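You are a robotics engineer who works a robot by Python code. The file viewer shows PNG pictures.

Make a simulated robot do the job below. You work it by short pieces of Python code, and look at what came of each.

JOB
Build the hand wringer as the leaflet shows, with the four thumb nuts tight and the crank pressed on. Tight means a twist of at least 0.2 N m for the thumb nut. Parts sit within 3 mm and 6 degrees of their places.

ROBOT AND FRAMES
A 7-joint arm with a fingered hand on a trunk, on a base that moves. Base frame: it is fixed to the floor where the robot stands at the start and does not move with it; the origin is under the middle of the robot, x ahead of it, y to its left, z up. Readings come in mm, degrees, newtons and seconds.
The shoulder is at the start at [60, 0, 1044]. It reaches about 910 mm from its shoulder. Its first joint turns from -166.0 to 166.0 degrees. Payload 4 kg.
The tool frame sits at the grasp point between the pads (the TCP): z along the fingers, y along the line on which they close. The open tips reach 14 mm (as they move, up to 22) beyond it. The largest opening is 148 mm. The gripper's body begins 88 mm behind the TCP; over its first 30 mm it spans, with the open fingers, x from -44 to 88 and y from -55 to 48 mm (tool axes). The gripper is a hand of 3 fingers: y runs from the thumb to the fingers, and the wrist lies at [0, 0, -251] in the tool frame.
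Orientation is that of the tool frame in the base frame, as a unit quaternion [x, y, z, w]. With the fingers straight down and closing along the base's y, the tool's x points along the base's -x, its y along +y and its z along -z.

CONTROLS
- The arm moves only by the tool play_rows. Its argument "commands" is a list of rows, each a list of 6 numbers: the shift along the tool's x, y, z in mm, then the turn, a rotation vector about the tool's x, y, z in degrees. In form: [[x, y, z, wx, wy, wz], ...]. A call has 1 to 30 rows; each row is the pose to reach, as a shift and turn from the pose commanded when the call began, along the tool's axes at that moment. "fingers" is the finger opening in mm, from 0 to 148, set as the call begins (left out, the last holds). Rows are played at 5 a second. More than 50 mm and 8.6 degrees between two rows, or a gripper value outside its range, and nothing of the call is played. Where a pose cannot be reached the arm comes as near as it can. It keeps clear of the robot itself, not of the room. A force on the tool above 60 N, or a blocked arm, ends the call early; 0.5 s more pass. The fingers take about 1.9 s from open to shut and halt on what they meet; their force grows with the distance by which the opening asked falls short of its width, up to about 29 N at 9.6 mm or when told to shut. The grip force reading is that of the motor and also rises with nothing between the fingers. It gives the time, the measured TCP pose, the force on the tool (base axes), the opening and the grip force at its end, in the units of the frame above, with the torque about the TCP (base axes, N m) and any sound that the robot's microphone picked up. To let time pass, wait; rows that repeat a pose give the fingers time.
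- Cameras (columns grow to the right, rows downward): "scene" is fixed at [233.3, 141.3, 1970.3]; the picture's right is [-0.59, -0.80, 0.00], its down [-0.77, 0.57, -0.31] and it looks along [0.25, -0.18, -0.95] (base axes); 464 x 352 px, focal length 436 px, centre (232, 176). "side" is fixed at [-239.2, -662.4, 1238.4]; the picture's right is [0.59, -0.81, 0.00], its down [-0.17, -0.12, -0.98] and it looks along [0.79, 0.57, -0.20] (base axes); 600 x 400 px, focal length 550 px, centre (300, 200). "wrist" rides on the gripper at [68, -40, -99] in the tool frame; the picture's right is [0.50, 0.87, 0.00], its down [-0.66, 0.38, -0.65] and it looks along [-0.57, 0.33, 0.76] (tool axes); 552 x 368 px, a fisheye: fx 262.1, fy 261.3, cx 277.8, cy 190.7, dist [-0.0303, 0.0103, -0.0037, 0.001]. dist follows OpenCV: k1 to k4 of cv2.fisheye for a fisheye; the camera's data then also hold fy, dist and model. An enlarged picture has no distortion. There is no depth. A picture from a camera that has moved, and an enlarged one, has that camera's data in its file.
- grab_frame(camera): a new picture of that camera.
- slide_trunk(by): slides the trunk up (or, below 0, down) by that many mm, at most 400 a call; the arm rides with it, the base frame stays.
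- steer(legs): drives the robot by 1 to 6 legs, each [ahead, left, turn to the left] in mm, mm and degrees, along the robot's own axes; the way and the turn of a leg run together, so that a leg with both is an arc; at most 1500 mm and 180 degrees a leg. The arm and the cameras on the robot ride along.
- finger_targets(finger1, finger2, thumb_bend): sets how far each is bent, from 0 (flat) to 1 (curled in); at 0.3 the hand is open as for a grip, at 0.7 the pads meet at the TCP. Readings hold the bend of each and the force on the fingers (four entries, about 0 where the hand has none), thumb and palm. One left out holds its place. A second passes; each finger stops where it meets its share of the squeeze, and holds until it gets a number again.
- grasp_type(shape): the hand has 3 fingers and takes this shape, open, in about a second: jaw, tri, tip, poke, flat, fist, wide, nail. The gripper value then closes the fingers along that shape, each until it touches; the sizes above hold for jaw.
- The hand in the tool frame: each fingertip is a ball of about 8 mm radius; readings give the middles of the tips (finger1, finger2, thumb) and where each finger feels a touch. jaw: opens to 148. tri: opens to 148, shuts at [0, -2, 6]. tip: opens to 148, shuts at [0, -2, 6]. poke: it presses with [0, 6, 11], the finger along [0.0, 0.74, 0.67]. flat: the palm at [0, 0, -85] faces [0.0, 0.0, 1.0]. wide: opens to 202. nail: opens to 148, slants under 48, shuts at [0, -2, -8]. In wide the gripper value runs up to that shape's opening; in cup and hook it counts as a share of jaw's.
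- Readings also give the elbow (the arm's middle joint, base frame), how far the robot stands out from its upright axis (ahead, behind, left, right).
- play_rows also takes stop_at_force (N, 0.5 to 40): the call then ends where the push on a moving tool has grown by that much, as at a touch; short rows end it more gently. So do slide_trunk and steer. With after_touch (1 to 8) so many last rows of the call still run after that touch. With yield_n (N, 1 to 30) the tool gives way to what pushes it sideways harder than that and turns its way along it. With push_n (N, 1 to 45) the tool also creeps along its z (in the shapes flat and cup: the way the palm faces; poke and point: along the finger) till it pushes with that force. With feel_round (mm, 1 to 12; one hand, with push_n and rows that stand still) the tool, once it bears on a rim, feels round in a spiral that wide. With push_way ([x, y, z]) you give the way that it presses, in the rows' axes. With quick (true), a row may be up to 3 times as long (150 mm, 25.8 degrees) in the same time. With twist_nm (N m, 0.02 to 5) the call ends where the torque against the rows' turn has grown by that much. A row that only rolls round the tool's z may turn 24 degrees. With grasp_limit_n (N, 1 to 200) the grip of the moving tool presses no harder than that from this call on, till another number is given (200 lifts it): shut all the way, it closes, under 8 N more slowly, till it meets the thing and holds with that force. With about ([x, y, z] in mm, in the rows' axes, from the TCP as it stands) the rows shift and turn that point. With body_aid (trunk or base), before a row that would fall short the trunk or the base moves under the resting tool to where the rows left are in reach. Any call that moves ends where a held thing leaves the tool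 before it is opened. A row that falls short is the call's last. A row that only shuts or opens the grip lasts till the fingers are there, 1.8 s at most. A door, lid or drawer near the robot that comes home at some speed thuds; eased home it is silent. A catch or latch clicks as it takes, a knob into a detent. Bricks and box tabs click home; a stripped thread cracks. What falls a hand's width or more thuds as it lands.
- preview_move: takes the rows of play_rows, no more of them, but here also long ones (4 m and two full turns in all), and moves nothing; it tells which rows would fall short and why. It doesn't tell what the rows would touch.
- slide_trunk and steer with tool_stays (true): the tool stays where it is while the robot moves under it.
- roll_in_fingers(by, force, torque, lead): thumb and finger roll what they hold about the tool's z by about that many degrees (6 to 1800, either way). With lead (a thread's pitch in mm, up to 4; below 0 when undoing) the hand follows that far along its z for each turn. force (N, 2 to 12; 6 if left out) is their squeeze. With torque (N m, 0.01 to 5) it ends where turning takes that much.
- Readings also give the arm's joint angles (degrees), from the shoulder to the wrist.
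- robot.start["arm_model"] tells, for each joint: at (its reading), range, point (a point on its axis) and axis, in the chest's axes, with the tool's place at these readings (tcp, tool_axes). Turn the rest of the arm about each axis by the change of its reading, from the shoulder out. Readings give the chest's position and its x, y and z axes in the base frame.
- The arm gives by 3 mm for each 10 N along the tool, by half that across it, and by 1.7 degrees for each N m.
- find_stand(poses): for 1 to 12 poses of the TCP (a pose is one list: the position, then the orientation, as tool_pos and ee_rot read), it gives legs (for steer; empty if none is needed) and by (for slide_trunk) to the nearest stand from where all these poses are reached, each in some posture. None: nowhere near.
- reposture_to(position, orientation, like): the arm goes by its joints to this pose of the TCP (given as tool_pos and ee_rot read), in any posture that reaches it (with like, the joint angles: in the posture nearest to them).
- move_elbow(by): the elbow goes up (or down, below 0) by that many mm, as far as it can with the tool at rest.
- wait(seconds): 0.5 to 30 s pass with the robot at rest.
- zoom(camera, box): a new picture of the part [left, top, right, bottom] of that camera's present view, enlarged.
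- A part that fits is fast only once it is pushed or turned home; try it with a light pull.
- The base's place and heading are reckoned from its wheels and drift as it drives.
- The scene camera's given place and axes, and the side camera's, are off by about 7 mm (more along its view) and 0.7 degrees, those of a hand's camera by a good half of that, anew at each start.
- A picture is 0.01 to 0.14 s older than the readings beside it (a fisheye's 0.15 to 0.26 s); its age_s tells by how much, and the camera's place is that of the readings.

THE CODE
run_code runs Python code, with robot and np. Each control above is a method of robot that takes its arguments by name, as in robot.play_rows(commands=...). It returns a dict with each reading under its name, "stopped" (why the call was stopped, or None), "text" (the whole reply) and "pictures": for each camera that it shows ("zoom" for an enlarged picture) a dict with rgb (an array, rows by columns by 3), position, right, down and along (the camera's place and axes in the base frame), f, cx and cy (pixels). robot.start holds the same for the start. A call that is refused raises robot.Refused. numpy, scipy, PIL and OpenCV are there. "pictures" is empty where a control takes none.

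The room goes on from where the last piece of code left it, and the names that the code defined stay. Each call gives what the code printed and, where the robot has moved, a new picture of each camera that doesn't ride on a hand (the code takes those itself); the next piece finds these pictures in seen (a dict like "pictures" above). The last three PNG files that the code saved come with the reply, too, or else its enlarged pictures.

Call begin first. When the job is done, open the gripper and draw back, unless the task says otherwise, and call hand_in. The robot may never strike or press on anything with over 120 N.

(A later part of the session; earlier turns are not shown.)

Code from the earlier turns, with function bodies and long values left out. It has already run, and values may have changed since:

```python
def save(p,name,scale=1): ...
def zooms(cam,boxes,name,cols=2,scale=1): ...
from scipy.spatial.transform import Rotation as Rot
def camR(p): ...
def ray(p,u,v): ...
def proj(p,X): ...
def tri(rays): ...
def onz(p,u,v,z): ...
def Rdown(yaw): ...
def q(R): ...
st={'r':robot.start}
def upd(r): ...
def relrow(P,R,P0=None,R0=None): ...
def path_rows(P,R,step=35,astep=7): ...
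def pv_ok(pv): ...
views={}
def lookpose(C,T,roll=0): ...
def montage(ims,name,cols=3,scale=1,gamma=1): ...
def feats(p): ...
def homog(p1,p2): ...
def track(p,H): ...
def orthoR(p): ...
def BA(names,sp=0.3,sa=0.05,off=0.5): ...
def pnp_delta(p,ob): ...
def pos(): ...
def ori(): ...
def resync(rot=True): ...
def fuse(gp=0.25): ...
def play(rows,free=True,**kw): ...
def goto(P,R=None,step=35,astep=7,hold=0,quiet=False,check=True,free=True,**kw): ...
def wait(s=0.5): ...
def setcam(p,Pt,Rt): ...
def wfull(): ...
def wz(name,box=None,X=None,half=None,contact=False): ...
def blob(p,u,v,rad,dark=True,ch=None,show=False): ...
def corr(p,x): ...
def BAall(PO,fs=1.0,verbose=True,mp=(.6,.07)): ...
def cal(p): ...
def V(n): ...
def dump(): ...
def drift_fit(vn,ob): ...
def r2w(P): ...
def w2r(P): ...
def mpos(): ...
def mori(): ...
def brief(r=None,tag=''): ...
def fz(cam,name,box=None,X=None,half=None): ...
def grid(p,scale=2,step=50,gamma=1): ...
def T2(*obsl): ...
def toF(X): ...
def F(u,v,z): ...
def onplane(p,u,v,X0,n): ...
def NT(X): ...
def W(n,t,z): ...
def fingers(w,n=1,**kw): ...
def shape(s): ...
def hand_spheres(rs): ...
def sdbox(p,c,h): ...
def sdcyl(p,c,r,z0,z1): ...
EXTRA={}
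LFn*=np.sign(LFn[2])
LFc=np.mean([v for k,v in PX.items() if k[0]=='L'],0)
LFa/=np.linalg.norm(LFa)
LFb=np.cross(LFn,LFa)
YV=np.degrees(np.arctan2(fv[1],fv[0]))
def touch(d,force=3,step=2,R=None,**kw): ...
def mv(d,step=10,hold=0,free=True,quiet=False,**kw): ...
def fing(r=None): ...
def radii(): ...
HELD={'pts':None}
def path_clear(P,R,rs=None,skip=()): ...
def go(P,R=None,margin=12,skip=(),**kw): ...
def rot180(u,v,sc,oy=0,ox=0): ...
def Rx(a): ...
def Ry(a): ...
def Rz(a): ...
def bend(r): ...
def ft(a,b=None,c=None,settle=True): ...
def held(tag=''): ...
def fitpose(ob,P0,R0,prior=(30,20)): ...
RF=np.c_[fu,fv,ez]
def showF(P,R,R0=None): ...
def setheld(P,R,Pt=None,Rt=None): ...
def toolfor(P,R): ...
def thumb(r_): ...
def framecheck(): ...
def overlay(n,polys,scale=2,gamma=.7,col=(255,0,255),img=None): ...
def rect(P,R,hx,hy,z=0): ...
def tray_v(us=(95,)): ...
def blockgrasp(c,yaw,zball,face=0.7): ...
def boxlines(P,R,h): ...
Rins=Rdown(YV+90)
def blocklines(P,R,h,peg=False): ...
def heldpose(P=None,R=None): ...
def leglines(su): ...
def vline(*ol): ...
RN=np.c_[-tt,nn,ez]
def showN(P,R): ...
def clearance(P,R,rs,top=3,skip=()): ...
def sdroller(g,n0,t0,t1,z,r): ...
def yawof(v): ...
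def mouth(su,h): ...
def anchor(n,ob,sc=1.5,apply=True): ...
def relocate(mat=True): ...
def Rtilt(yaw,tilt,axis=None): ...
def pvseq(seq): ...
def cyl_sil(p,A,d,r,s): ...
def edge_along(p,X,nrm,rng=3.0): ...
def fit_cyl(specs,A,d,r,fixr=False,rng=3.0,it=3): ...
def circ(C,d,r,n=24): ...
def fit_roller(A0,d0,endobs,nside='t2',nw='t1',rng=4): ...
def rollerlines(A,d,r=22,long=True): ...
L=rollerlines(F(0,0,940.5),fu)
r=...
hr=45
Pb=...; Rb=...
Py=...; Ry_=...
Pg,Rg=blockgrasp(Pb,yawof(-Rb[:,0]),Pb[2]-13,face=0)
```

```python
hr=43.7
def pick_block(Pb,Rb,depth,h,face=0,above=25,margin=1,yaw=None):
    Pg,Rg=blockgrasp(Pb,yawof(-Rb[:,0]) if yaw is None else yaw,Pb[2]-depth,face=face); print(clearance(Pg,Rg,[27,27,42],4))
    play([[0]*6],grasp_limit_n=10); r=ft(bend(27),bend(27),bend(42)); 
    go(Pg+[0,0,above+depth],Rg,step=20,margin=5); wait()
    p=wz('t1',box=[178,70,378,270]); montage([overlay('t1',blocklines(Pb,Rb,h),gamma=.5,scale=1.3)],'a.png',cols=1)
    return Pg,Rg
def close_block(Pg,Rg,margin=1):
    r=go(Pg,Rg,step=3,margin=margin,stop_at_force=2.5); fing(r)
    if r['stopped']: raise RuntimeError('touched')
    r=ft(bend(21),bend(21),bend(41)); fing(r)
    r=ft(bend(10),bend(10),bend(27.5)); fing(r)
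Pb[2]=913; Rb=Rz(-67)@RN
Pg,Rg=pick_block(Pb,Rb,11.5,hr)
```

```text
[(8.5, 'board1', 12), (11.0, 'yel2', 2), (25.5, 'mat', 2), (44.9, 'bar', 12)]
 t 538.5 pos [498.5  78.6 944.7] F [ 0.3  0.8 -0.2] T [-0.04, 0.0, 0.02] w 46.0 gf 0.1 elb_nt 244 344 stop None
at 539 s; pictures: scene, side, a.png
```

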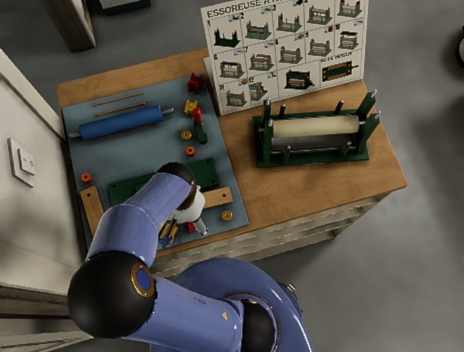

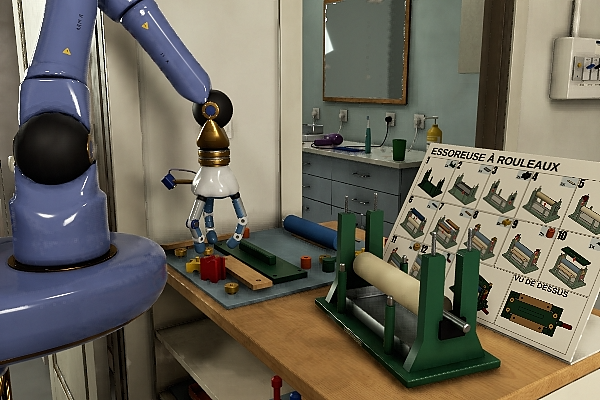

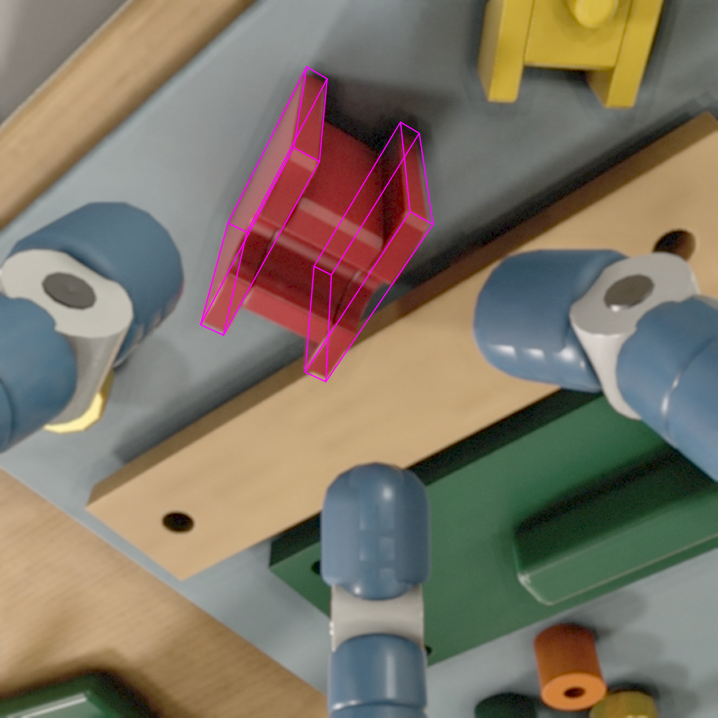

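```python
close_block(Pg,Rg)
r=mv([0,0,12],step=3,hold=2,free=False); fing(r); held()
r=go(pos()+[0,0,90],step=15,margin=2); held()
go(W(470,130,1115),Rdown(25),step=25); held()
go(F(125,0,1108)+Rins[:,1]*9,Rins,step=25); held(); r=wait(); fing(r); print(r['joint angles'])
p=wz('t1',box=[208,115,348,255]); fz('side','t2',X=pos()-[0,0,15],half=33)
montage([views['t1'],views['t2']],'a.png',cols=2,gamma=.6,scale=1.5)
```

```text
t 541.9 pos [497.2  79.3 907.5] F [ 0.6 -0.2 -0.5] T [-0.01, -0.01, 0.03] w 46.0 gf 0.1 elb_nt 275 351 stop None 
   w 46.0 gf 0.1 ff [0.0, 0.0, 0.0, 0.0, 0.1, 0.0] tips [[23.4, 13.2, 5.9], [-23.3, 12.5, 6.2], [-0.1, -43.1, 5.4]] touch None F [0.6, -0.2, -0.5]
   w 40.5 gf 0.0 ff [0.1, 0.0, 0.0, 0.0, 0.0, 0.1] tips [[18.5, 11.1, 5.7], [-18.8, 11.7, 6.4], [-0.2, -41.9, 5.9]] touch None F [0.31, 0.31, 0.06]
   w 27.2 gf 7.8 ff [3.5, 3.5, 0.0, 0.0, 7.9, 0.0] tips [[14.1, 10.5, 8.0], [-14.3, 10.8, 7.9], [0.0, -29.0, 6.1]] touch [[14.3, 4.5, 8.0], [-13.7, 4.9, 7.8], [0.1, -23.5, 5.7]] F [-0.23, 0.17, 3.2]
 t 546.3 pos [497.7  80.3 920.3] F [-0.5  0.3  0.2] T [0.0, -0.01, 0.01] w 27.0 gf 6.6 elb_nt 266 349 stop None 
   w 27.0 gf 6.6 ff [3.4, 3.5, 0.0, 0.0, 6.9, 0.0] tips [[14.1, 10.5, 8.0], [-15.5, 11.7, 9.5], [0.0, -29.0, 6.1]] touch [[14.5, 4.1, 7.9], [-15.0, 5.1, 7.4], [-0.2, -22.9, 5.8]] F [-0.02, -0.31, -0.28]
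 t 548.0 pos [ 497.5   80.1 1010.3] F [ 0.4  0.4 -1.2] T [0.04, -0.01, -0.03] w 27.0 gf 7.1 elb_nt 189 312 stop None 
 t 549.7 pos [ 485.9  -42.9 1115.3] F [-0.3  0.  -0.9] T [0.01, 0.01, -0.01] w 27.3 gf 6.9 elb_nt 184 237 stop None 
 t 553.2 pos [ 435.7 -408.2 1105.5] F [ 1.   0.4 -1.2] T [-0.02, 0.01, 0.01] w 27.3 gf 6.3 elb_nt 281 -40 stop None 
   w 27.3 gf 6.3 ff [3.5, 3.5, 0.0, 0.1, 6.7, 0.1] tips [[13.6, 12.0, 7.9], [-13.9, 12.5, 8.7], [0.0, -29.0, 6.1]] touch [[13.4, 6.2, 8.3], [-15.3, 5.8, 7.8], [0.1, -21.7, 6.2]] F [0.39, -0.02, -0.72]
[68.5, 51.4, 51.3, 53.5, -37.8, 88.6, -108.2]
at 554 s; pictures: scene, side, a.png
```

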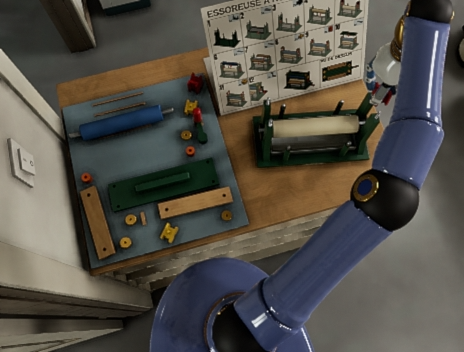

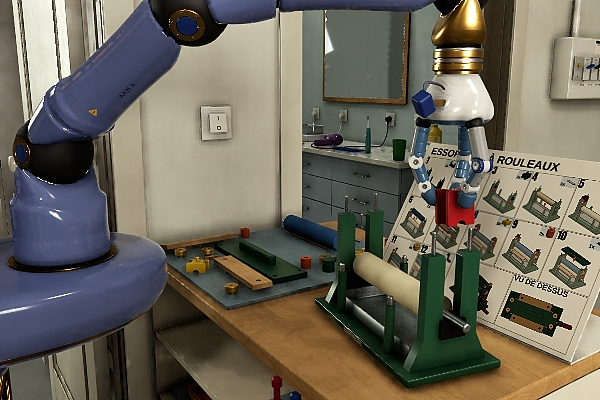

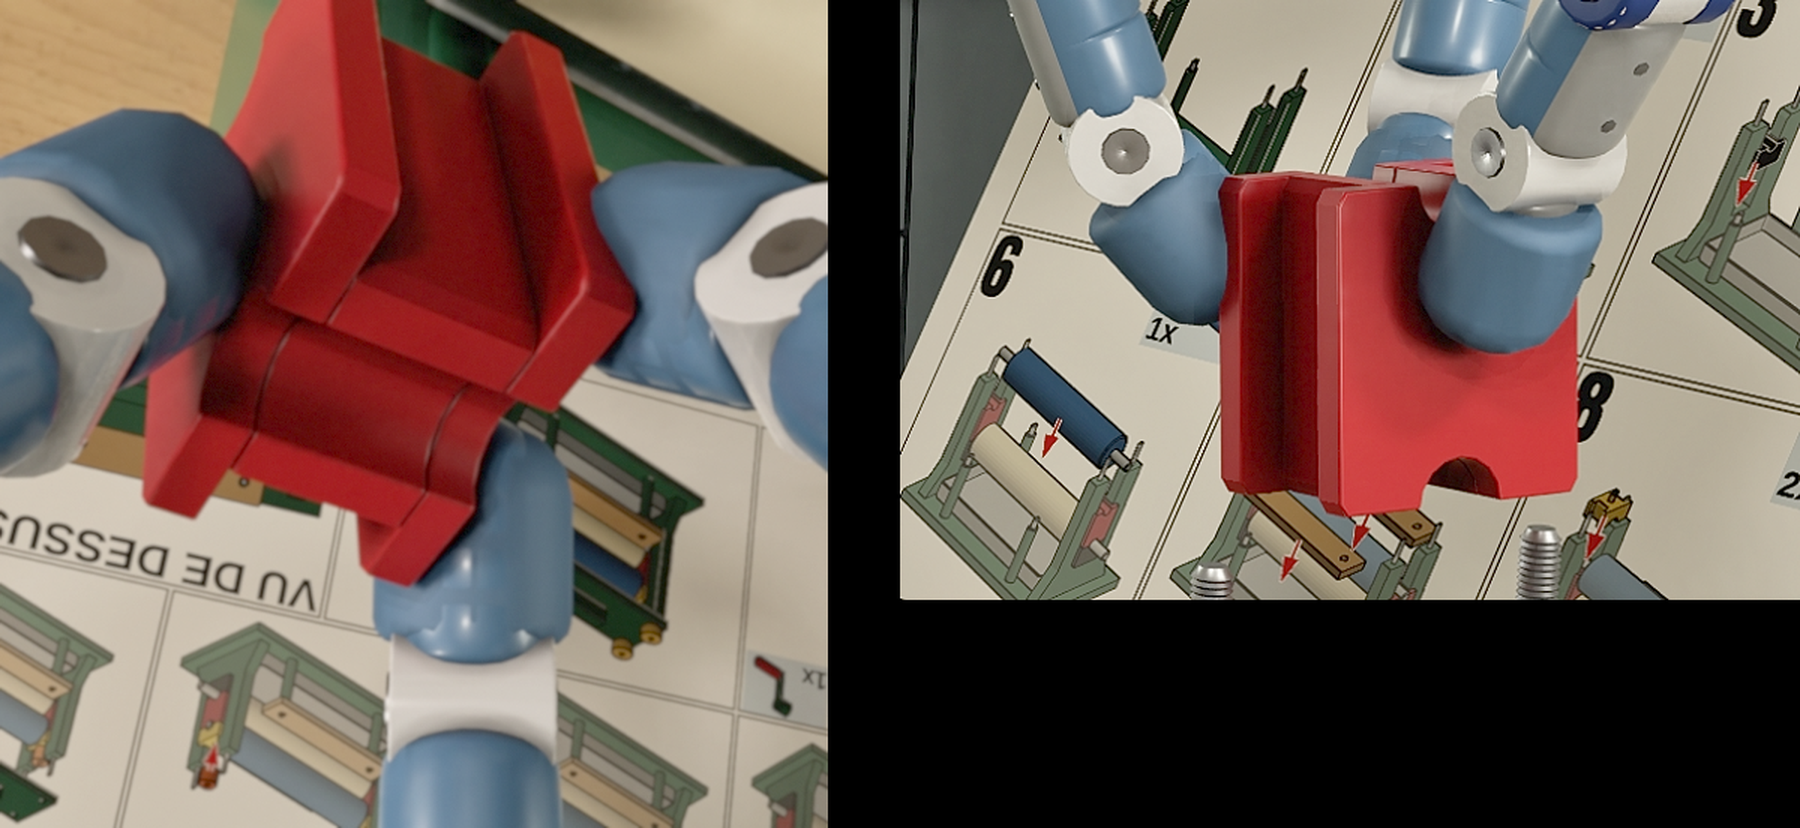

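```python
Pb,Rb=fitpose([((13.8,18.6,0),'t1',152,506,1.5),((9,18.6,0),'t1',196,519,1.5),((-9,18.6,0),'t1',366,575,1.5),((-13.8,18.6,0),'t1',410,586,1.5),((13.8,-6.8,0),'t1',269,301,1.5),((-13.8,-6.8,0),'t1',557,411,1.5),((9,-6.8,0),'t1',327,322,1.5),((-13.8,6.8,0),'t1',474,508,1.5),((13.8,6.8,0),'t1',200,414,1.5),((9,-18.6,0),'t1',389,229,1.5),((13.8,-18.6,0),'t1',336,205,1.5),
((13.8,-18.6,0),'t2',452,191,1.5),((13.8,-18.6,-hr),'t2',449,516,1.5),((13.8,18.6,-hr),'t2',670,492,1.5),((-9,-18.6,0),'t2',349,178,1.5),((-9,-18.6,-hr),'t2',347,493,1.5)],F(125,0,1112),RF)
showF(Pb,Rb); setheld(Pb,Rb); print(HELD['p'])
mouth(1,hr)
```

```text
fit residuals [0.4 0.1 0.4 0.2 0.6 0.5 0.6 0.2 0.4 0.6 0.4 0.5 0.5 0.2 0.6 0.3]
  in frame [ 122.5    2.  1110.7] turn about u,v,z [-1.01, -6.02, 0.44]
[-1.7 -6.7 -3.4]
 t 554.9 pos [ 432.6 -409.9 1106. ] F [ 0.   0.9 -1.5] T [-0.04, -0.02, -0.01] w 27.3 gf 6.7 elb_nt 284 -53 stop None 
 t 557.1 pos [ 431.8 -408.6 1071.6] F [-0.3  0.5  0.1] T [-0.02, 0.01, -0.02] w 27.3 gf 7.0 elb_nt 273 -62 stop None
at 558 s; pictures: scene, side, a.png
```

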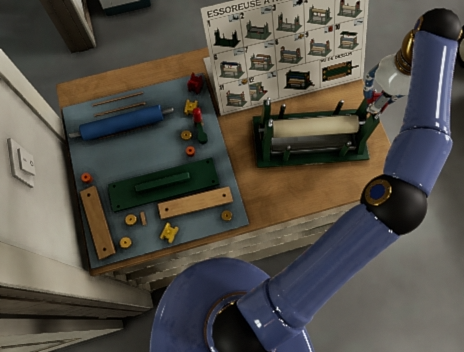

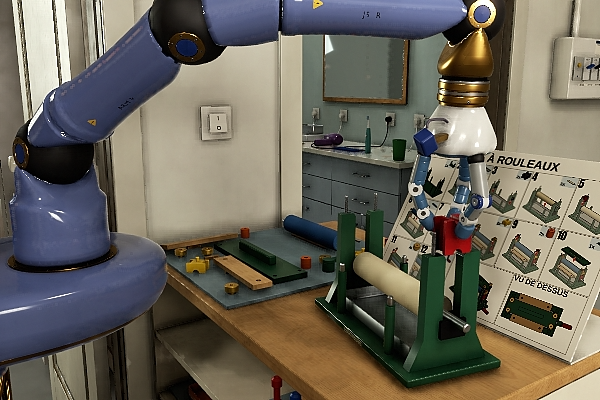

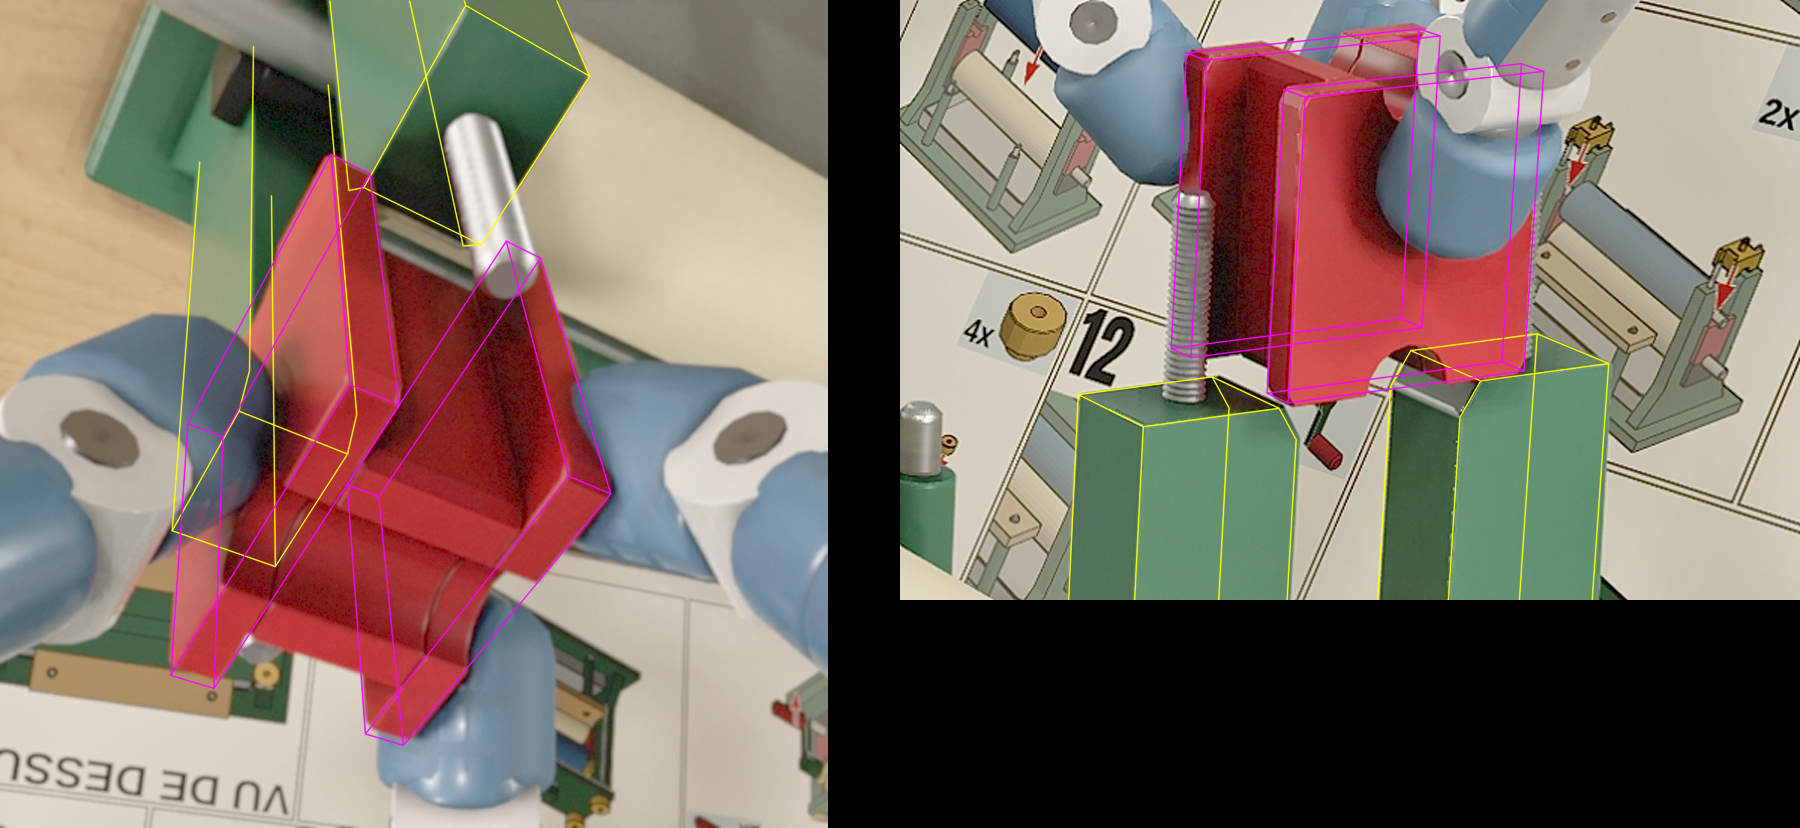

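```python
def slide_in(su,h,ztop,rel=(27,27,40),lift=115):
    P,R=toolfor(F(125*su,0,ztop),RF); print('final',toF(P),clearance(P,R,radii(),4),clearance(P,R,list(rel),4))
    P,R=toolfor(F(125*su,0,1028.2+h-10),RF); r=go(P,R,margin=-1,step=1.5,stop_at_force=2.5,free=False); fing(r)
    if r['stopped']: return False
    P,R=toolfor(F(125*su,0,ztop+4),RF); r=go(P,R,margin=-1,step=3,stop_at_force=3,free=False); fing(r)
    if r['stopped']: return False
    r=touch([0,0,-8],force=2.5,step=.6); r=wait(); fing(r); print('block top at',toF(heldpose(mpos(),ori())[0]))
    return True
ok=slide_in(1,hr,984)
fz('side','t2',X=F(125,0,965),half=33); montage([overlay('t2',blocklines(F(125,0,984),RF,hr),scale=1.5,gamma=.6)],'a.png',cols=1)
```

```text
final [118.   -1.6 981.3] [(0.8, 'leg+1+1', 12), (0.8, 'leg+1-1', 2), (6.9, 'stud+1+1', 10), (7.1, 'stud+1-1', 40)] [(4.8, 'leg+1+1', 12), (5.3, 'leg+1-1', 2), (7.1, 'stud+1-1', 40), (7.3, 'stud+1+1', 10)]
 t 559.8 pos [ 431.9 -408.3 1057.5] F [ 0.8 -0.7  0.2] T [-0.01, -0.05, 0.0] w 26.9 gf 6.8 elb_nt 272 -65 stop None 
   w 26.9 gf 6.8 ff [3.4, 3.5, 0.0, 0.1, 6.9, 0.0] tips [[13.6, 12.0, 7.9], [-13.9, 12.5, 8.7], [0.0, -29.0, 6.1]] touch [[13.7, 5.9, 8.1], [-13.8, 6.5, 8.0], [-0.9, -21.7, 6.3]] F [0.8, -0.7, 0.2]
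 t 565.2 pos [ 431.7 -408.6  985.6] F [ 0.1 -1.1  0.2] T [0.05, -0.02, 0.01] w 26.9 gf 7.1 elb_nt 268 -75 stop None 
   w 26.9 gf 7.1 ff [3.6, 3.4, 0.0, 0.1, 6.8, 0.0] tips [[13.6, 12.0, 7.9], [-14.9, 11.6, 8.5], [0.0, -29.0, 6.1]] touch [[14.9, 6.2, 7.6], [-14.9, 6.0, 8.3], [0.0, -22.2, 6.1]] F [0.1, -1.1, 0.2]
 t 567.1 pos [ 431.4 -408.   982.9] F [ 3.4 -1.4 -1.6] T [0.0, -0.05, 0.02] w 26.8 gf 6.6 elb_nt 270 -73 stop stopped in row 7: the force on the tool changed by as much as was asked; the commanded pose now lies on the row's line, as far along as the tool got {'stopped in row 7': "the force on the tool changed by as much as was asked; the commanded pose now lies on the row's line, as far along as the tool got"}
   w 26.8 gf 7.1 ff [3.4, 3.3, 0.0, 0.0, 7.0, 0.0] tips [[13.6, 12.0, 7.9], [-14.9, 11.6, 8.5], [0.0, -29.0, 6.1]] touch [[13.9, 6.2, 8.5], [-14.6, 5.2, 7.3], [-0.2, -22.3, 5.6]] F [2.68, -1.66, -0.88]
block top at [124.3  -1.  985.6]
at 568 s; pictures: scene, side, a.png
```

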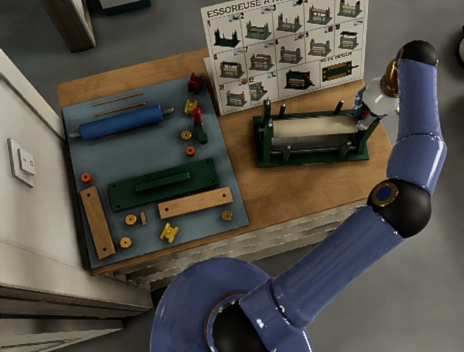

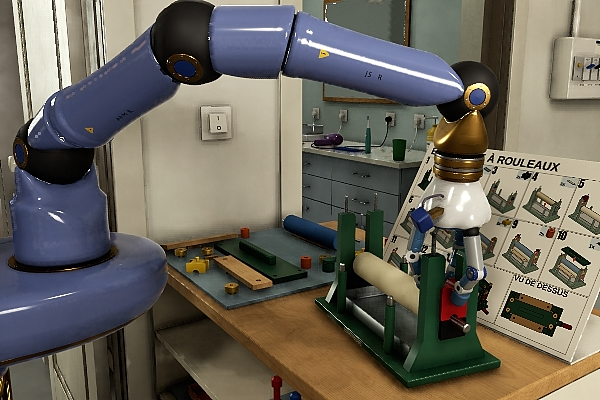

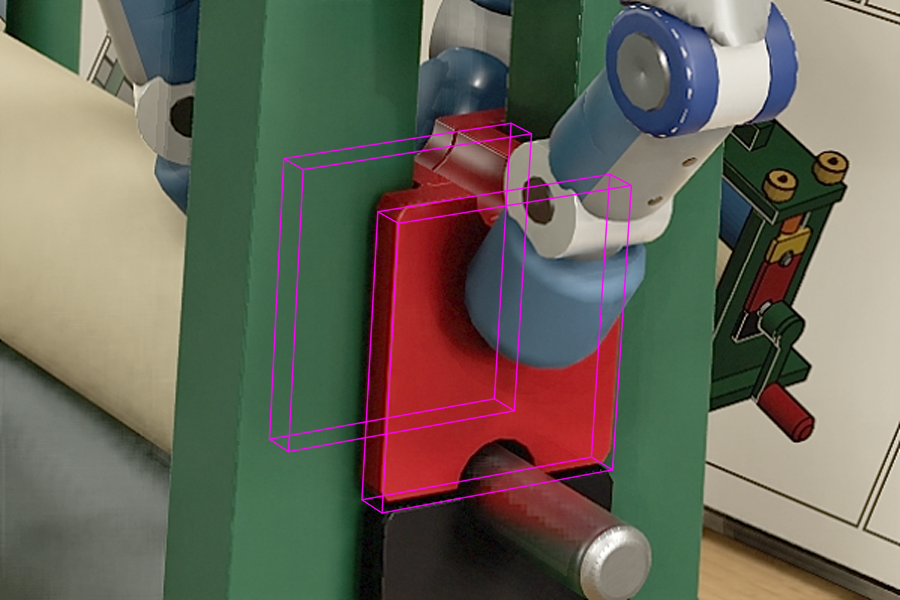

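```python
def release_block(lift=125):
    r=upd(robot.finger_targets(finger1=bend(28),finger2=bend(28),thumb_bend=bend(41))); r=wait(.7); fing(r)
    if max(r['finger forces'])>0.8: raise RuntimeError('still touching')
    r=go(pos()+[0,0,lift],step=6,margin=-1,stop_at_force=4); fing(r)
release_block()
fz('side','t2',X=F(125,0,965),half=33); montage([overlay('t2',blocklines(F(125,0,984),RF,hr),scale=1.5,gamma=.6)],'a.png',cols=1); framecheck()
```

```text
w 45.5 gf 0.1 ff [0.1, 0.1, 0.0, 0.1, 0.0, 0.0] tips [[23.8, 13.7, 6.4], [-25.0, 13.9, 6.1], [-0.3, -40.8, 6.5]] touch None F [-0.06, 0.3, 0.12]
 t 575.0 pos [ 431.1 -408.7 1108.7] F [0.3 0.  0.5] T [0.01, 0.01, -0.01] w 45.5 gf 0.1 elb_nt 283 -52 stop None 
   w 45.5 gf 0.1 ff [0.1, 0.0, 0.0, 0.0, 0.0, 0.0] tips [[23.8, 13.7, 6.4], [-25.0, 13.9, 6.1], [-0.3, -40.8, 6.5]] touch None F [0.3, 0.0, 0.5]
frame shift px (0.23 mm each): [(0, 0.97), (0, 0.97), (0, 0.83), (0, 0.84)]
at 575 s; pictures: scene, side, a.png
```

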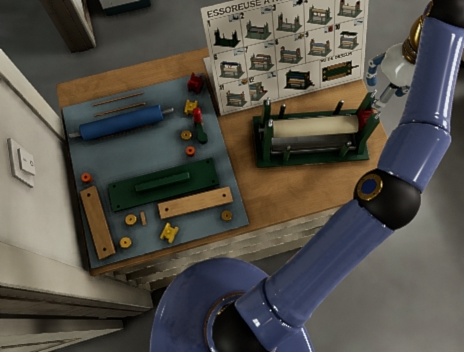

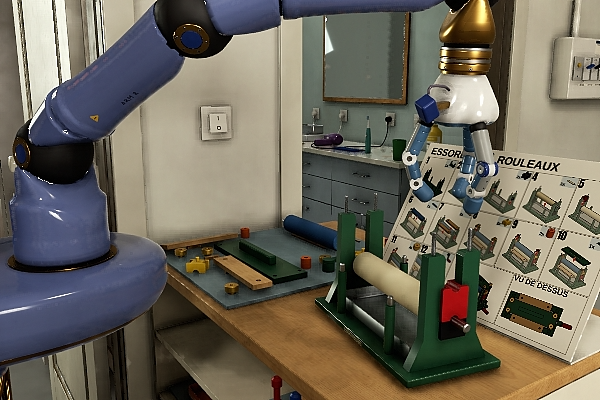

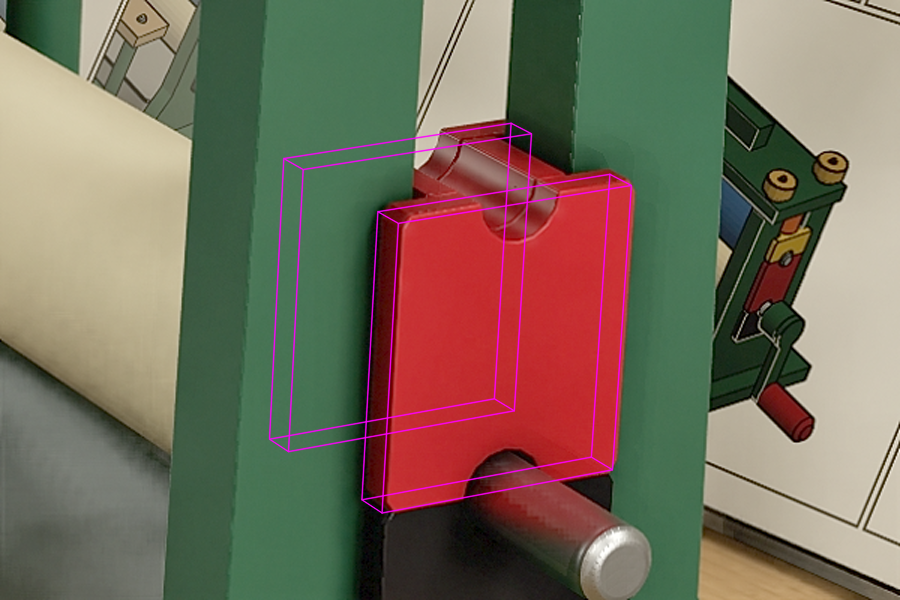

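```python
shape('jaw')
go(W(560,230,1120),Rdown(30)); go(W(735,215,1020),Rdown(15),margin=10); wait(); wz('k0',X=W(770,150,895),half=55); wz('k2',box=[128,40,428,340]); print(st['r']['joint angles'])
go(W(770,240,1010),Rdown(-35),margin=10); wait(); wz('k1',X=W(770,150,895),half=55)
montage([np.rot90(views['k0']['rgb'],2),np.rot90(views['k1']['rgb'],2),np.rot90(views['k2']['rgb'],2),views['sFar']],'a.png',cols=2,scale=1.6,gamma=.6)
```

```text
t 579.7 pos [ 607.3   19.7 1119.3] F [ 1.  -0.2 -0.9] T [-0.02, 0.02, 0.0] w 147.1 gf 0.2 elb_nt 266 134 stop None 
 t 581.4 pos [ 763.9  -58.5 1019.7] F [ 0.2 -0.1  0.6] T [-0.02, -0.01, 0.0] w 147.1 gf 0.1 elb_nt 430 128 stop None 
[20.5, 52.8, 44.0, 64.8, -35.1, 74.7, -15.6]
 t 584.0 pos [ 803.9  -44.2 1010.8] F [-0.1  0.2 -0.2] T [0.0, -0.04, -0.02] w 147.1 gf 0.0 elb_nt 452 175 stop None
at 584 s; pictures: scene, side, a.png
```

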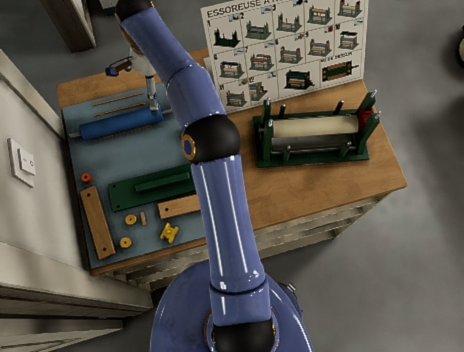

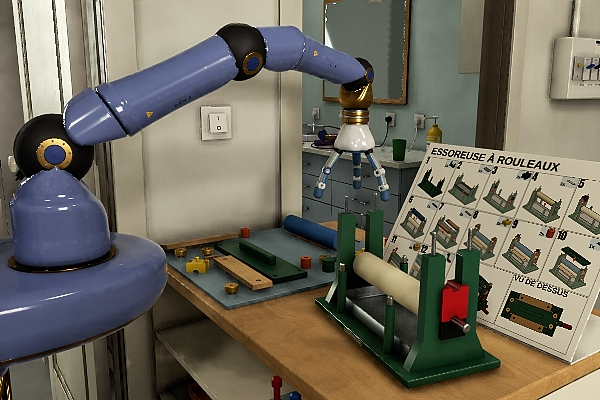

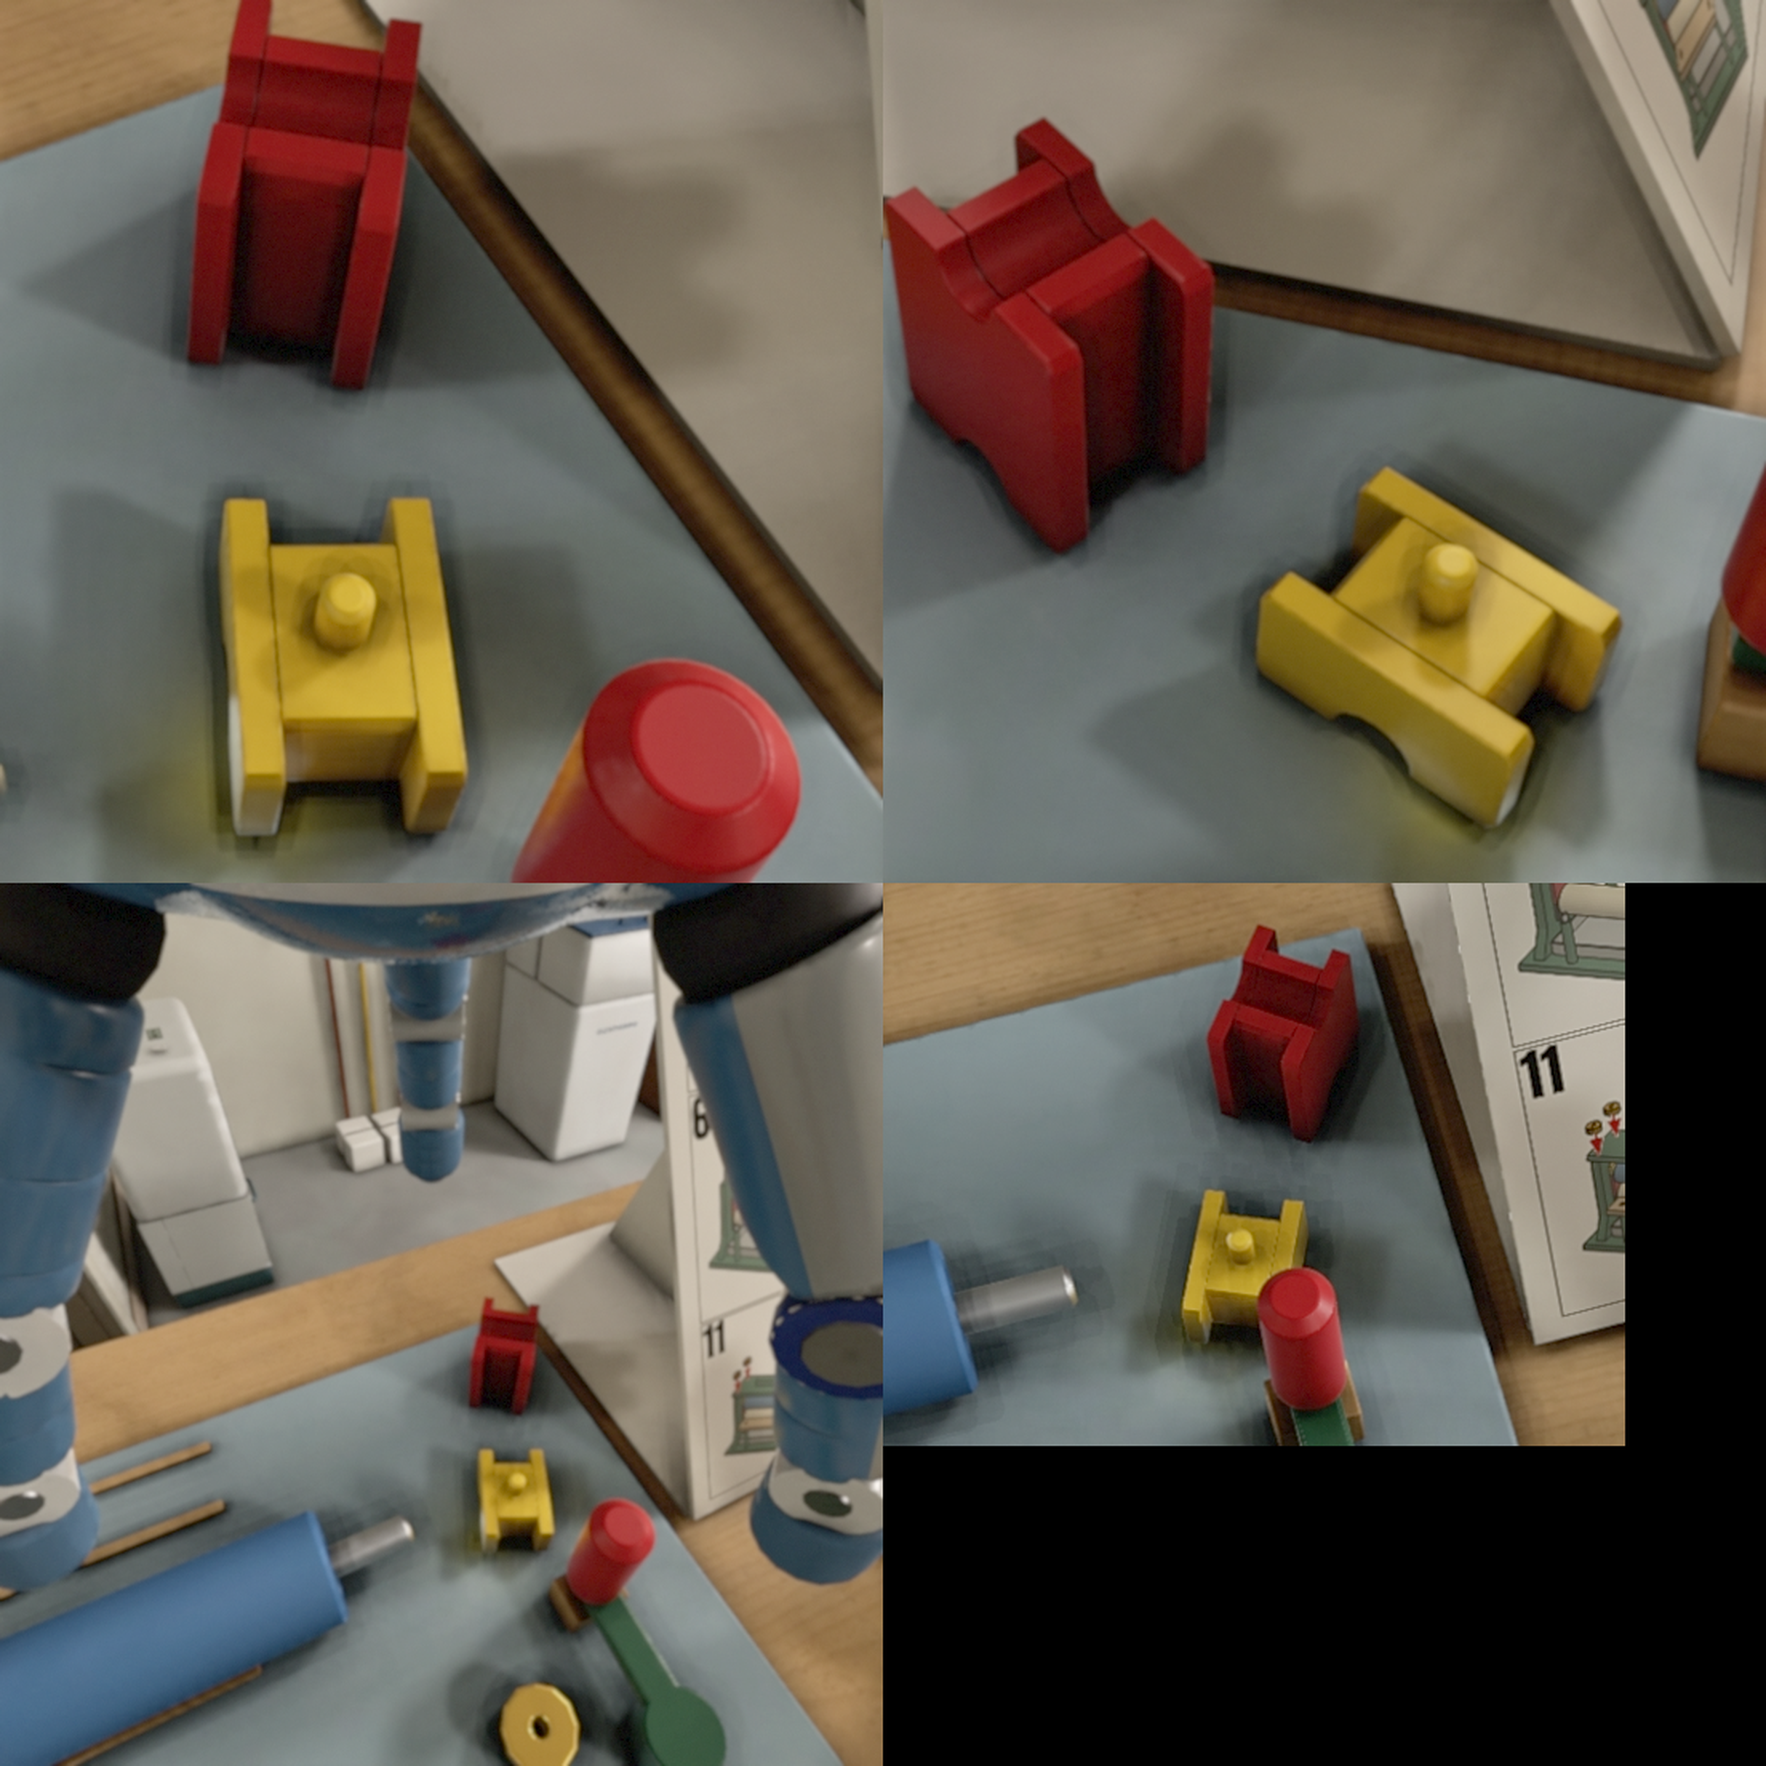

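```python
import inspect
def ob_(m,n,u,v,ox=0,oy=0):
    return (m,n)+rot180(u,v,1.6,oy,ox)
# model: u = across the block (thumb side +), v along the flange
# thumb will be on the right-front flange
print(views['k0']['rgb'].shape, views['sFar']['rgb'].shape)
R0=Rz(-38-90)@RN   # x axis -> to the right; y axis -> far
print(RN.T@R0)
ob=[ob_([-13.8,20,0],'k0',240,0),ob_([-9,20,0],'k0',270,3),ob_([-13.8,-6.75,0],'k0',214,124),ob_([-13.8,-20,0],'k0',199,202),
ob_([9,20,0],'k0',389,19),ob_([13.8,20,0],'k0',420,22),ob_([13.8,-6.75,0],'k0',405,150),ob_([13.8,-20,0],'k0',397,212),
ob_([-13.8,20,0],'k1',890,201,883),ob_([-9,20,0],'k1',915,188,883),ob_([-13.8,6.75,0],'k1',937,252,883),ob_([-13.8,-6.75,0],'k1',1000,309,883),ob_([-13.8,-20,0],'k1',1052,367,883),
ob_([9,20,0],'k1',1020,134,883),ob_([13.8,20,0],'k1',1044,119,883),ob_([13.8,6.75,0],'k1',1092,164,883),ob_([13.8,-6.75,0],'k1',1154,219,883),ob_([13.8,-20,0],'k1',1204,264,883),
([-13.8,20,0],'sFar',378,927-883,1.6),([-13.8,-20,0],'sFar',327,1043-883,1.6),([13.8,20,0],'sFar',466,955-883,1.6),([13.8,-20,0],'sFar',417,1069-883,1.6)]
Pr1,Rr1=fitpose(ob,W(790,142,914),R0,prior=(30,30,30,.3,.3,20)); showN(Pr1,Rr1)
ob=[ob_([-13.8,20,0],'k0',226,499),ob_([13.8,20,0],'k0',430,499),ob_([-13.8,-20,0],'k0',244,772),ob_([13.8,-20,0],'k0',465,770),ob_([0,0,10],'k0',350,597),
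ob_([-13.8,20,0],'k1',1266,596,883),ob_([-13.8,-20,0],'k1',1510,765,883),ob_([13.8,20,0],'k1',1387,467,883),ob_([13.8,-20,0],'k1',1620,612,883),ob_([0,0,10],'k1',1454,561,883)]
Py1,Ry1=fitpose(ob,W(745,170,888),Rz(-22-90)@RN,prior=(30,30,30,.3,.3,20)); showN(Py1,Ry1)
L=blocklines(Pr1,Rr1,44.5)+blocklines(Py1,Ry1,18.5)
montage([overlay(n,L,scale=1.1,gamma=.6) for n in('k0','k1','sFar')],'a.png',cols=3)
```

```text
(552, 552, 3) (352, 464, 3)
[[-0.6  0.8  0. ]
 [-0.8 -0.6  0. ]
 [ 0.   0.   1. ]]
  fit residuals [1.5 1.4 0.7 1.5 1.3 1.2 0.8 1.6 1.2 0.7 1.1 1.1 1.2 0.9 0.6 1.  0.5 2.4 0.9 1.1 0.5 0.5]
  n,t,z [805.9 142.2 913. ] turn [ -1.2   0.  -35.6]
  fit residuals [1.6 1.5 0.6 0.9 1.  0.6 0.9 0.8 2.  0.9]
  n,t,z [743.  170.9 888.6] turn [ -0.6   0.1 -24.5]
at 584 s; pictures: a.png
```

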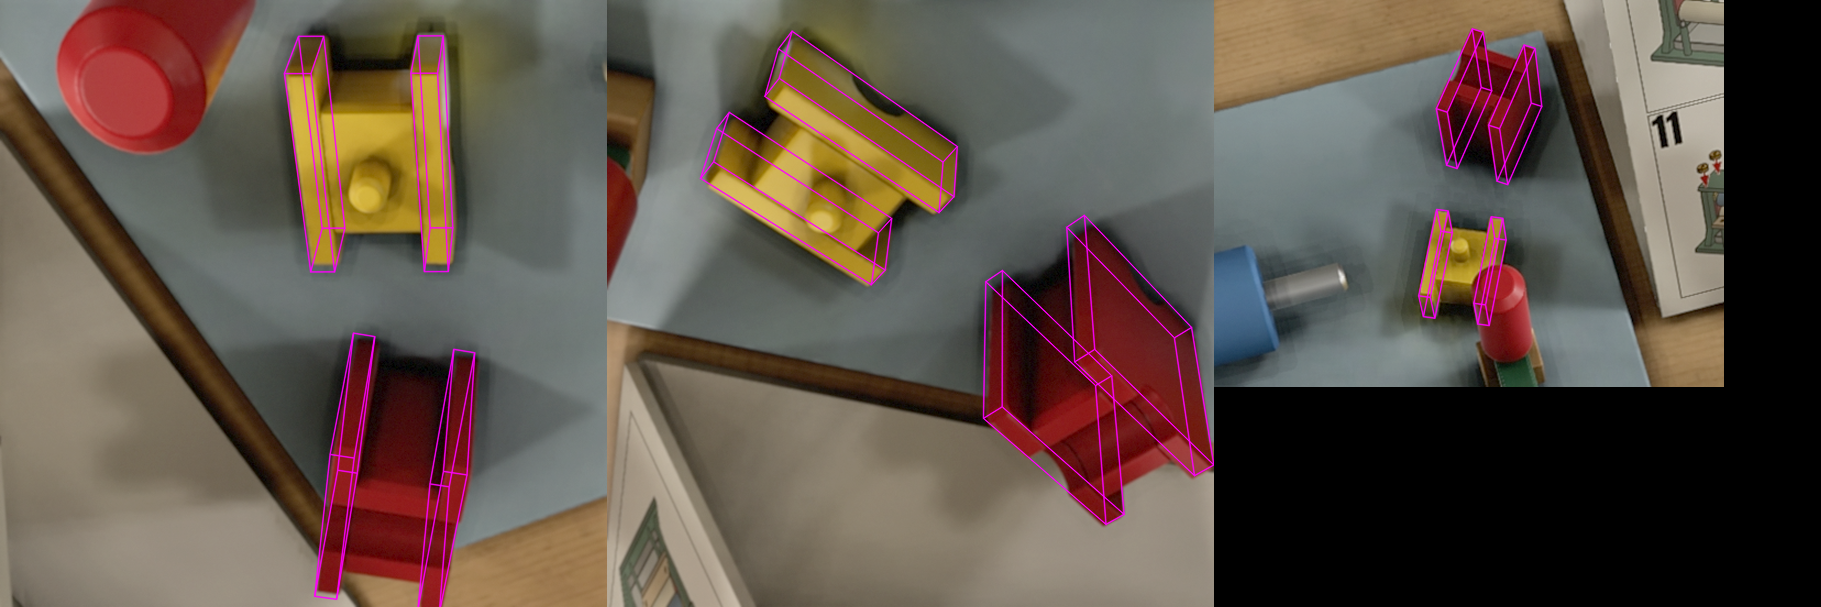

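```python
obr=[ob_([-13.8,20,0],'k0',240,0),ob_([-9,20,0],'k0',270,3),ob_([-13.8,-6.75,0],'k0',214,124),ob_([-13.8,-20,0],'k0',199,202),
ob_([9,20,0],'k0',389,19),ob_([13.8,20,0],'k0',420,22),ob_([13.8,-6.75,0],'k0',405,150),ob_([13.8,-20,0],'k0',397,212),
ob_([-13.8,20,0],'k1',890,201,883),ob_([-9,20,0],'k1',915,188,883),ob_([-13.8,6.75,0],'k1',937,252,883),ob_([-13.8,-6.75,0],'k1',1000,309,883),ob_([-13.8,-20,0],'k1',1052,367,883),
ob_([9,20,0],'k1',1020,134,883),ob_([13.8,20,0],'k1',1044,119,883),ob_([13.8,6.75,0],'k1',1092,164,883),ob_([13.8,-6.75,0],'k1',1154,219,883),ob_([13.8,-20,0],'k1',1204,264,883),
([-13.8,20,0],'sFar',378,927-883,1.6),([-13.8,-20,0],'sFar',327,1043-883,1.6),([13.8,20,0],'sFar',466,955-883,1.6),([13.8,-20,0],'sFar',417,1069-883,1.6)]
Pr1,Rr1=fitpose(obr,W(805,142,914),Rz(-36)@RN,prior=(30,30,30,.2,.2,20)); showN(Pr1,Rr1)
Py1,Ry1=fitpose(ob,W(745,170,888),Rz(-24)@RN,prior=(30,30,30,.2,.2,20)); showN(Py1,Ry1)
print(NT(LFc),LFa@RN,LFb@RN,LFn@RN)
EXTRA['yel1']=lambda f,g:sdcyl(g,NT(Py1),24.5,869,899)
for flip in(0,180):
  for lean in(0,10,15,20):
    Rb=Rr1@Rz(flip)
    Pg,Rg=blockgrasp(Pr1,yawof(-Rb[:,0]),Pr1[2]-12,face=0)
    ax=Rr1[:,0]; Q=Rot.from_rotvec(np.radians(lean)*ax).as_matrix(); c=Pr1-[0,0,12]
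    P=c+Q@(Pg-c); R=Q@Rg
    pv=robot.preview_move(commands=[relrow(P,R)])
    print(flip,lean,round(yawof(-Rb[:,0])),(R[:,2]@RN).round(2),clearance(P,R,[27,27,42],3),pv['text'][:150])
```

```text
fit residuals [1.6 1.5 0.7 1.4 1.4 1.3 0.8 1.7 1.2 0.6 1.  1.1 1.3 0.9 0.6 1.  0.5 2.5 0.9 1.1 0.6 0.6]
  n,t,z [805.9 142.1 913. ] turn [ -0.8   0.  -35.6]
  fit residuals [1.6 1.6 0.7 0.9 0.9 0.6 0.9 0.8 2.  0.9]
  n,t,z [743.  170.9 888.6] turn [ -0.3   0.  -24.5]
[ 770.9 -126.7  977.1] [1. 0. 0.] [-0.   0.5  0.9] [ 0.  -0.9  0.5]
0 0 34 [ 0.  0. -1.] [(-0.4, 'leaflet', 20), (25.0, 'mat', 2), (27.0, 'yel1', 2)] every row is in reach
fingertips at the last pose, as now bent (base frame): [[813.0, -52.0, 901.0], [893.0, -171.0, 902.0], [751.0, -181.0, 901.0]]
0 10 34 [ 0.1  0.1 -1. ] [(-3.3, 'leaflet', 20), (20.9, 'mat', 2), (24.8, 'yel1', 2)] every row is in reach
fingertips at the last pose, as now bent (base frame): [[813.0, -53.0, 889.0], [892.0, -170.0, 914.0], [751.0, -181.0, 901.0]]
0 15 34 [ 0.1  0.2 -1. ] [(-4.0, 'leaflet', 20), (18.9, 'mat', 2), (23.6, 'yel1', 1)] every row is in reach
fingertips at the last pose, as now bent (base frame): [[814.0, -54.0, 883.0], [892.0, -169.0, 920.0], [751.0, -181.0, 901.0]]
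0 20 34 [ 0.2  0.3 -0.9] [(-3.7, 'leaflet', 20), (17.0, 'mat', 2), (17.9, 'crank', 50)] every row is in reach
fingertips at the last pose, as now bent (base frame): [[815.0, -56.0, 877.0], [890.0, -167.0, 926.0], [751.0, -181.0, 901.0]]
180 0 -146 [ 0.  0. -1.] [(-10.6, 'leaflet', 40), (12.0, 'yel1', 12), (25.0, 'mat', 2)] every row is in reach
fingertips at the last pose, as now bent (base frame): [[802.0, -233.0, 901.0], [722.0, -115.0, 901.0], [864.0, -105.0, 902.0]]
180 10 -146 [ 0.1  0.1 -1. ] [(-10.5, 'leaflet', 40), (7.8, 'yel1', 12), (20.9, 'mat', 12)] every row is in reach
fingertips at the last pose, as now bent (base frame): [[802.0, -232.0, 914.0], [723.0, -116.0, 889.0], [864.0, -105.0, 902.0]]
180 15 -146 [ 0.1  0.2 -1. ] [(-7.9, 'leaflet', 40), (5.4, 'yel1', 11), (18.9, 'crank', 10)] every row is in reach
fingertips at the last pose, as now bent (base frame): [[801.0, -231.0, 920.0], [723.0, -117.0, 883.0], [864.0, -105.0, 902.0]]
180 20 -146 [ 0.2  0.3 -0.9] [(-6.7, 'leaflet', 0), (3.2, 'yel1', 11), (15.7, 'crank', 10)] every row is in reach
fingertips at the last pose, as now bent (base frame): [[800.0, -230.0, 926.0], [725.0, -118.0, 877.0], [864.0, -105.0, 902.0]]
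at 584 s; pictures: scene, side
```

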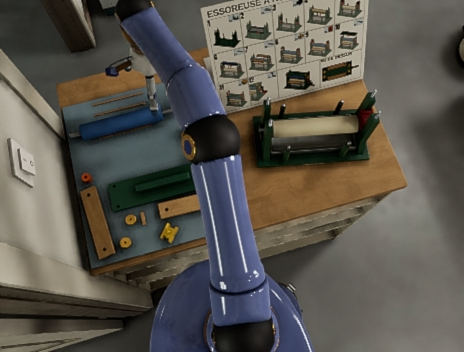

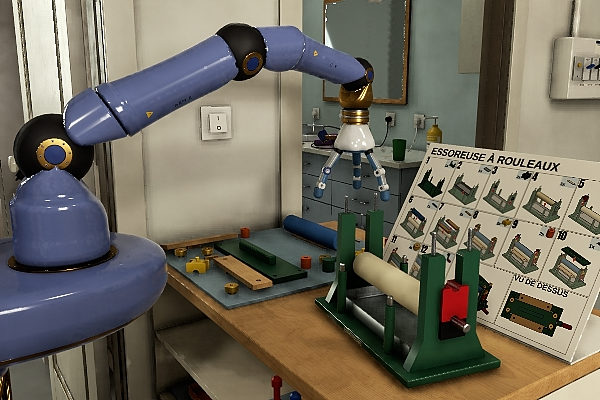

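```python
print(HELD, hr if 'hr' in globals() else None)
LFc=LFc+5.5*LFa   # left edge of the model at t=103
LFc=LFc+3*LFa; print(NT(LFc))
hr=44.5
Pg,Rg=blockgrasp(Pr1,yawof(-Rr1[:,0]),Pr1[2]-13,face=0); print(clearance(Pg,Rg,[27,27,42],4))
r=ft(bend(27),bend(27),bend(42))
go(W(790,200,1010),Rg); go(Pg+[0,0,60],Rg,step=20,margin=5); wait()
p=wz('t1',box=[178,70,378,270]); p2=fz('side','t2',X=Pr1+[0,0,60],half=60); p3=fz('scene','t3',X=Pr1,half=50)
montage([overlay('t1',blocklines(Pr1,Rr1,hr),gamma=.5,scale=1.3),overlay('t2',blocklines(Pr1,Rr1,hr),gamma=.7,scale=1.0),overlay('t3',blocklines(Pr1,Rr1,hr),gamma=.7,scale=1.0)],'a.png',cols=3)
```

```text
{'pts': None, 'p': array([-1.7, -6.7, -3.4]), 'R': array([[-0. , -1. , -0. ],
       [-1. ,  0. ,  0.1],
       [-0.1,  0. , -1. ]])} 43.7
[ 770.9 -135.2  977.1]
[(4.1, 'leaflet', 20), (24.0, 'mat', 2), (26.7, 'yel1', 2), (49.8, 'blue', 1)]
 t 590.2 pos [ 811.   -88.8 1010.3] F [-0.2 -0.1  0.4] T [-0.03, -0.04, 0.01] w 46.1 gf 0.1 elb_nt 467 157 stop None 
Traceback (most recent call last):
  File "code100", line 7, in <module>
    go(W(790,200,1010),Rg); go(Pg+[0,0,60],Rg,step=20,margin=5); wait()
                            ~~^^^^^^^^^^^^^^^^^^^^^^^^^^^^^^^^^
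  File "code39", line 14, in go
    if c[0]<margin: raise RuntimeError('clearance %s'%(c,))
                    ^^^^^^^^^^^^^^^^^^^^^^^^^^^^^^^^^^^^^^^
RuntimeError: clearance (-3.6, 'leaflet', 21)
at 590 s; pictures: scene, side
```

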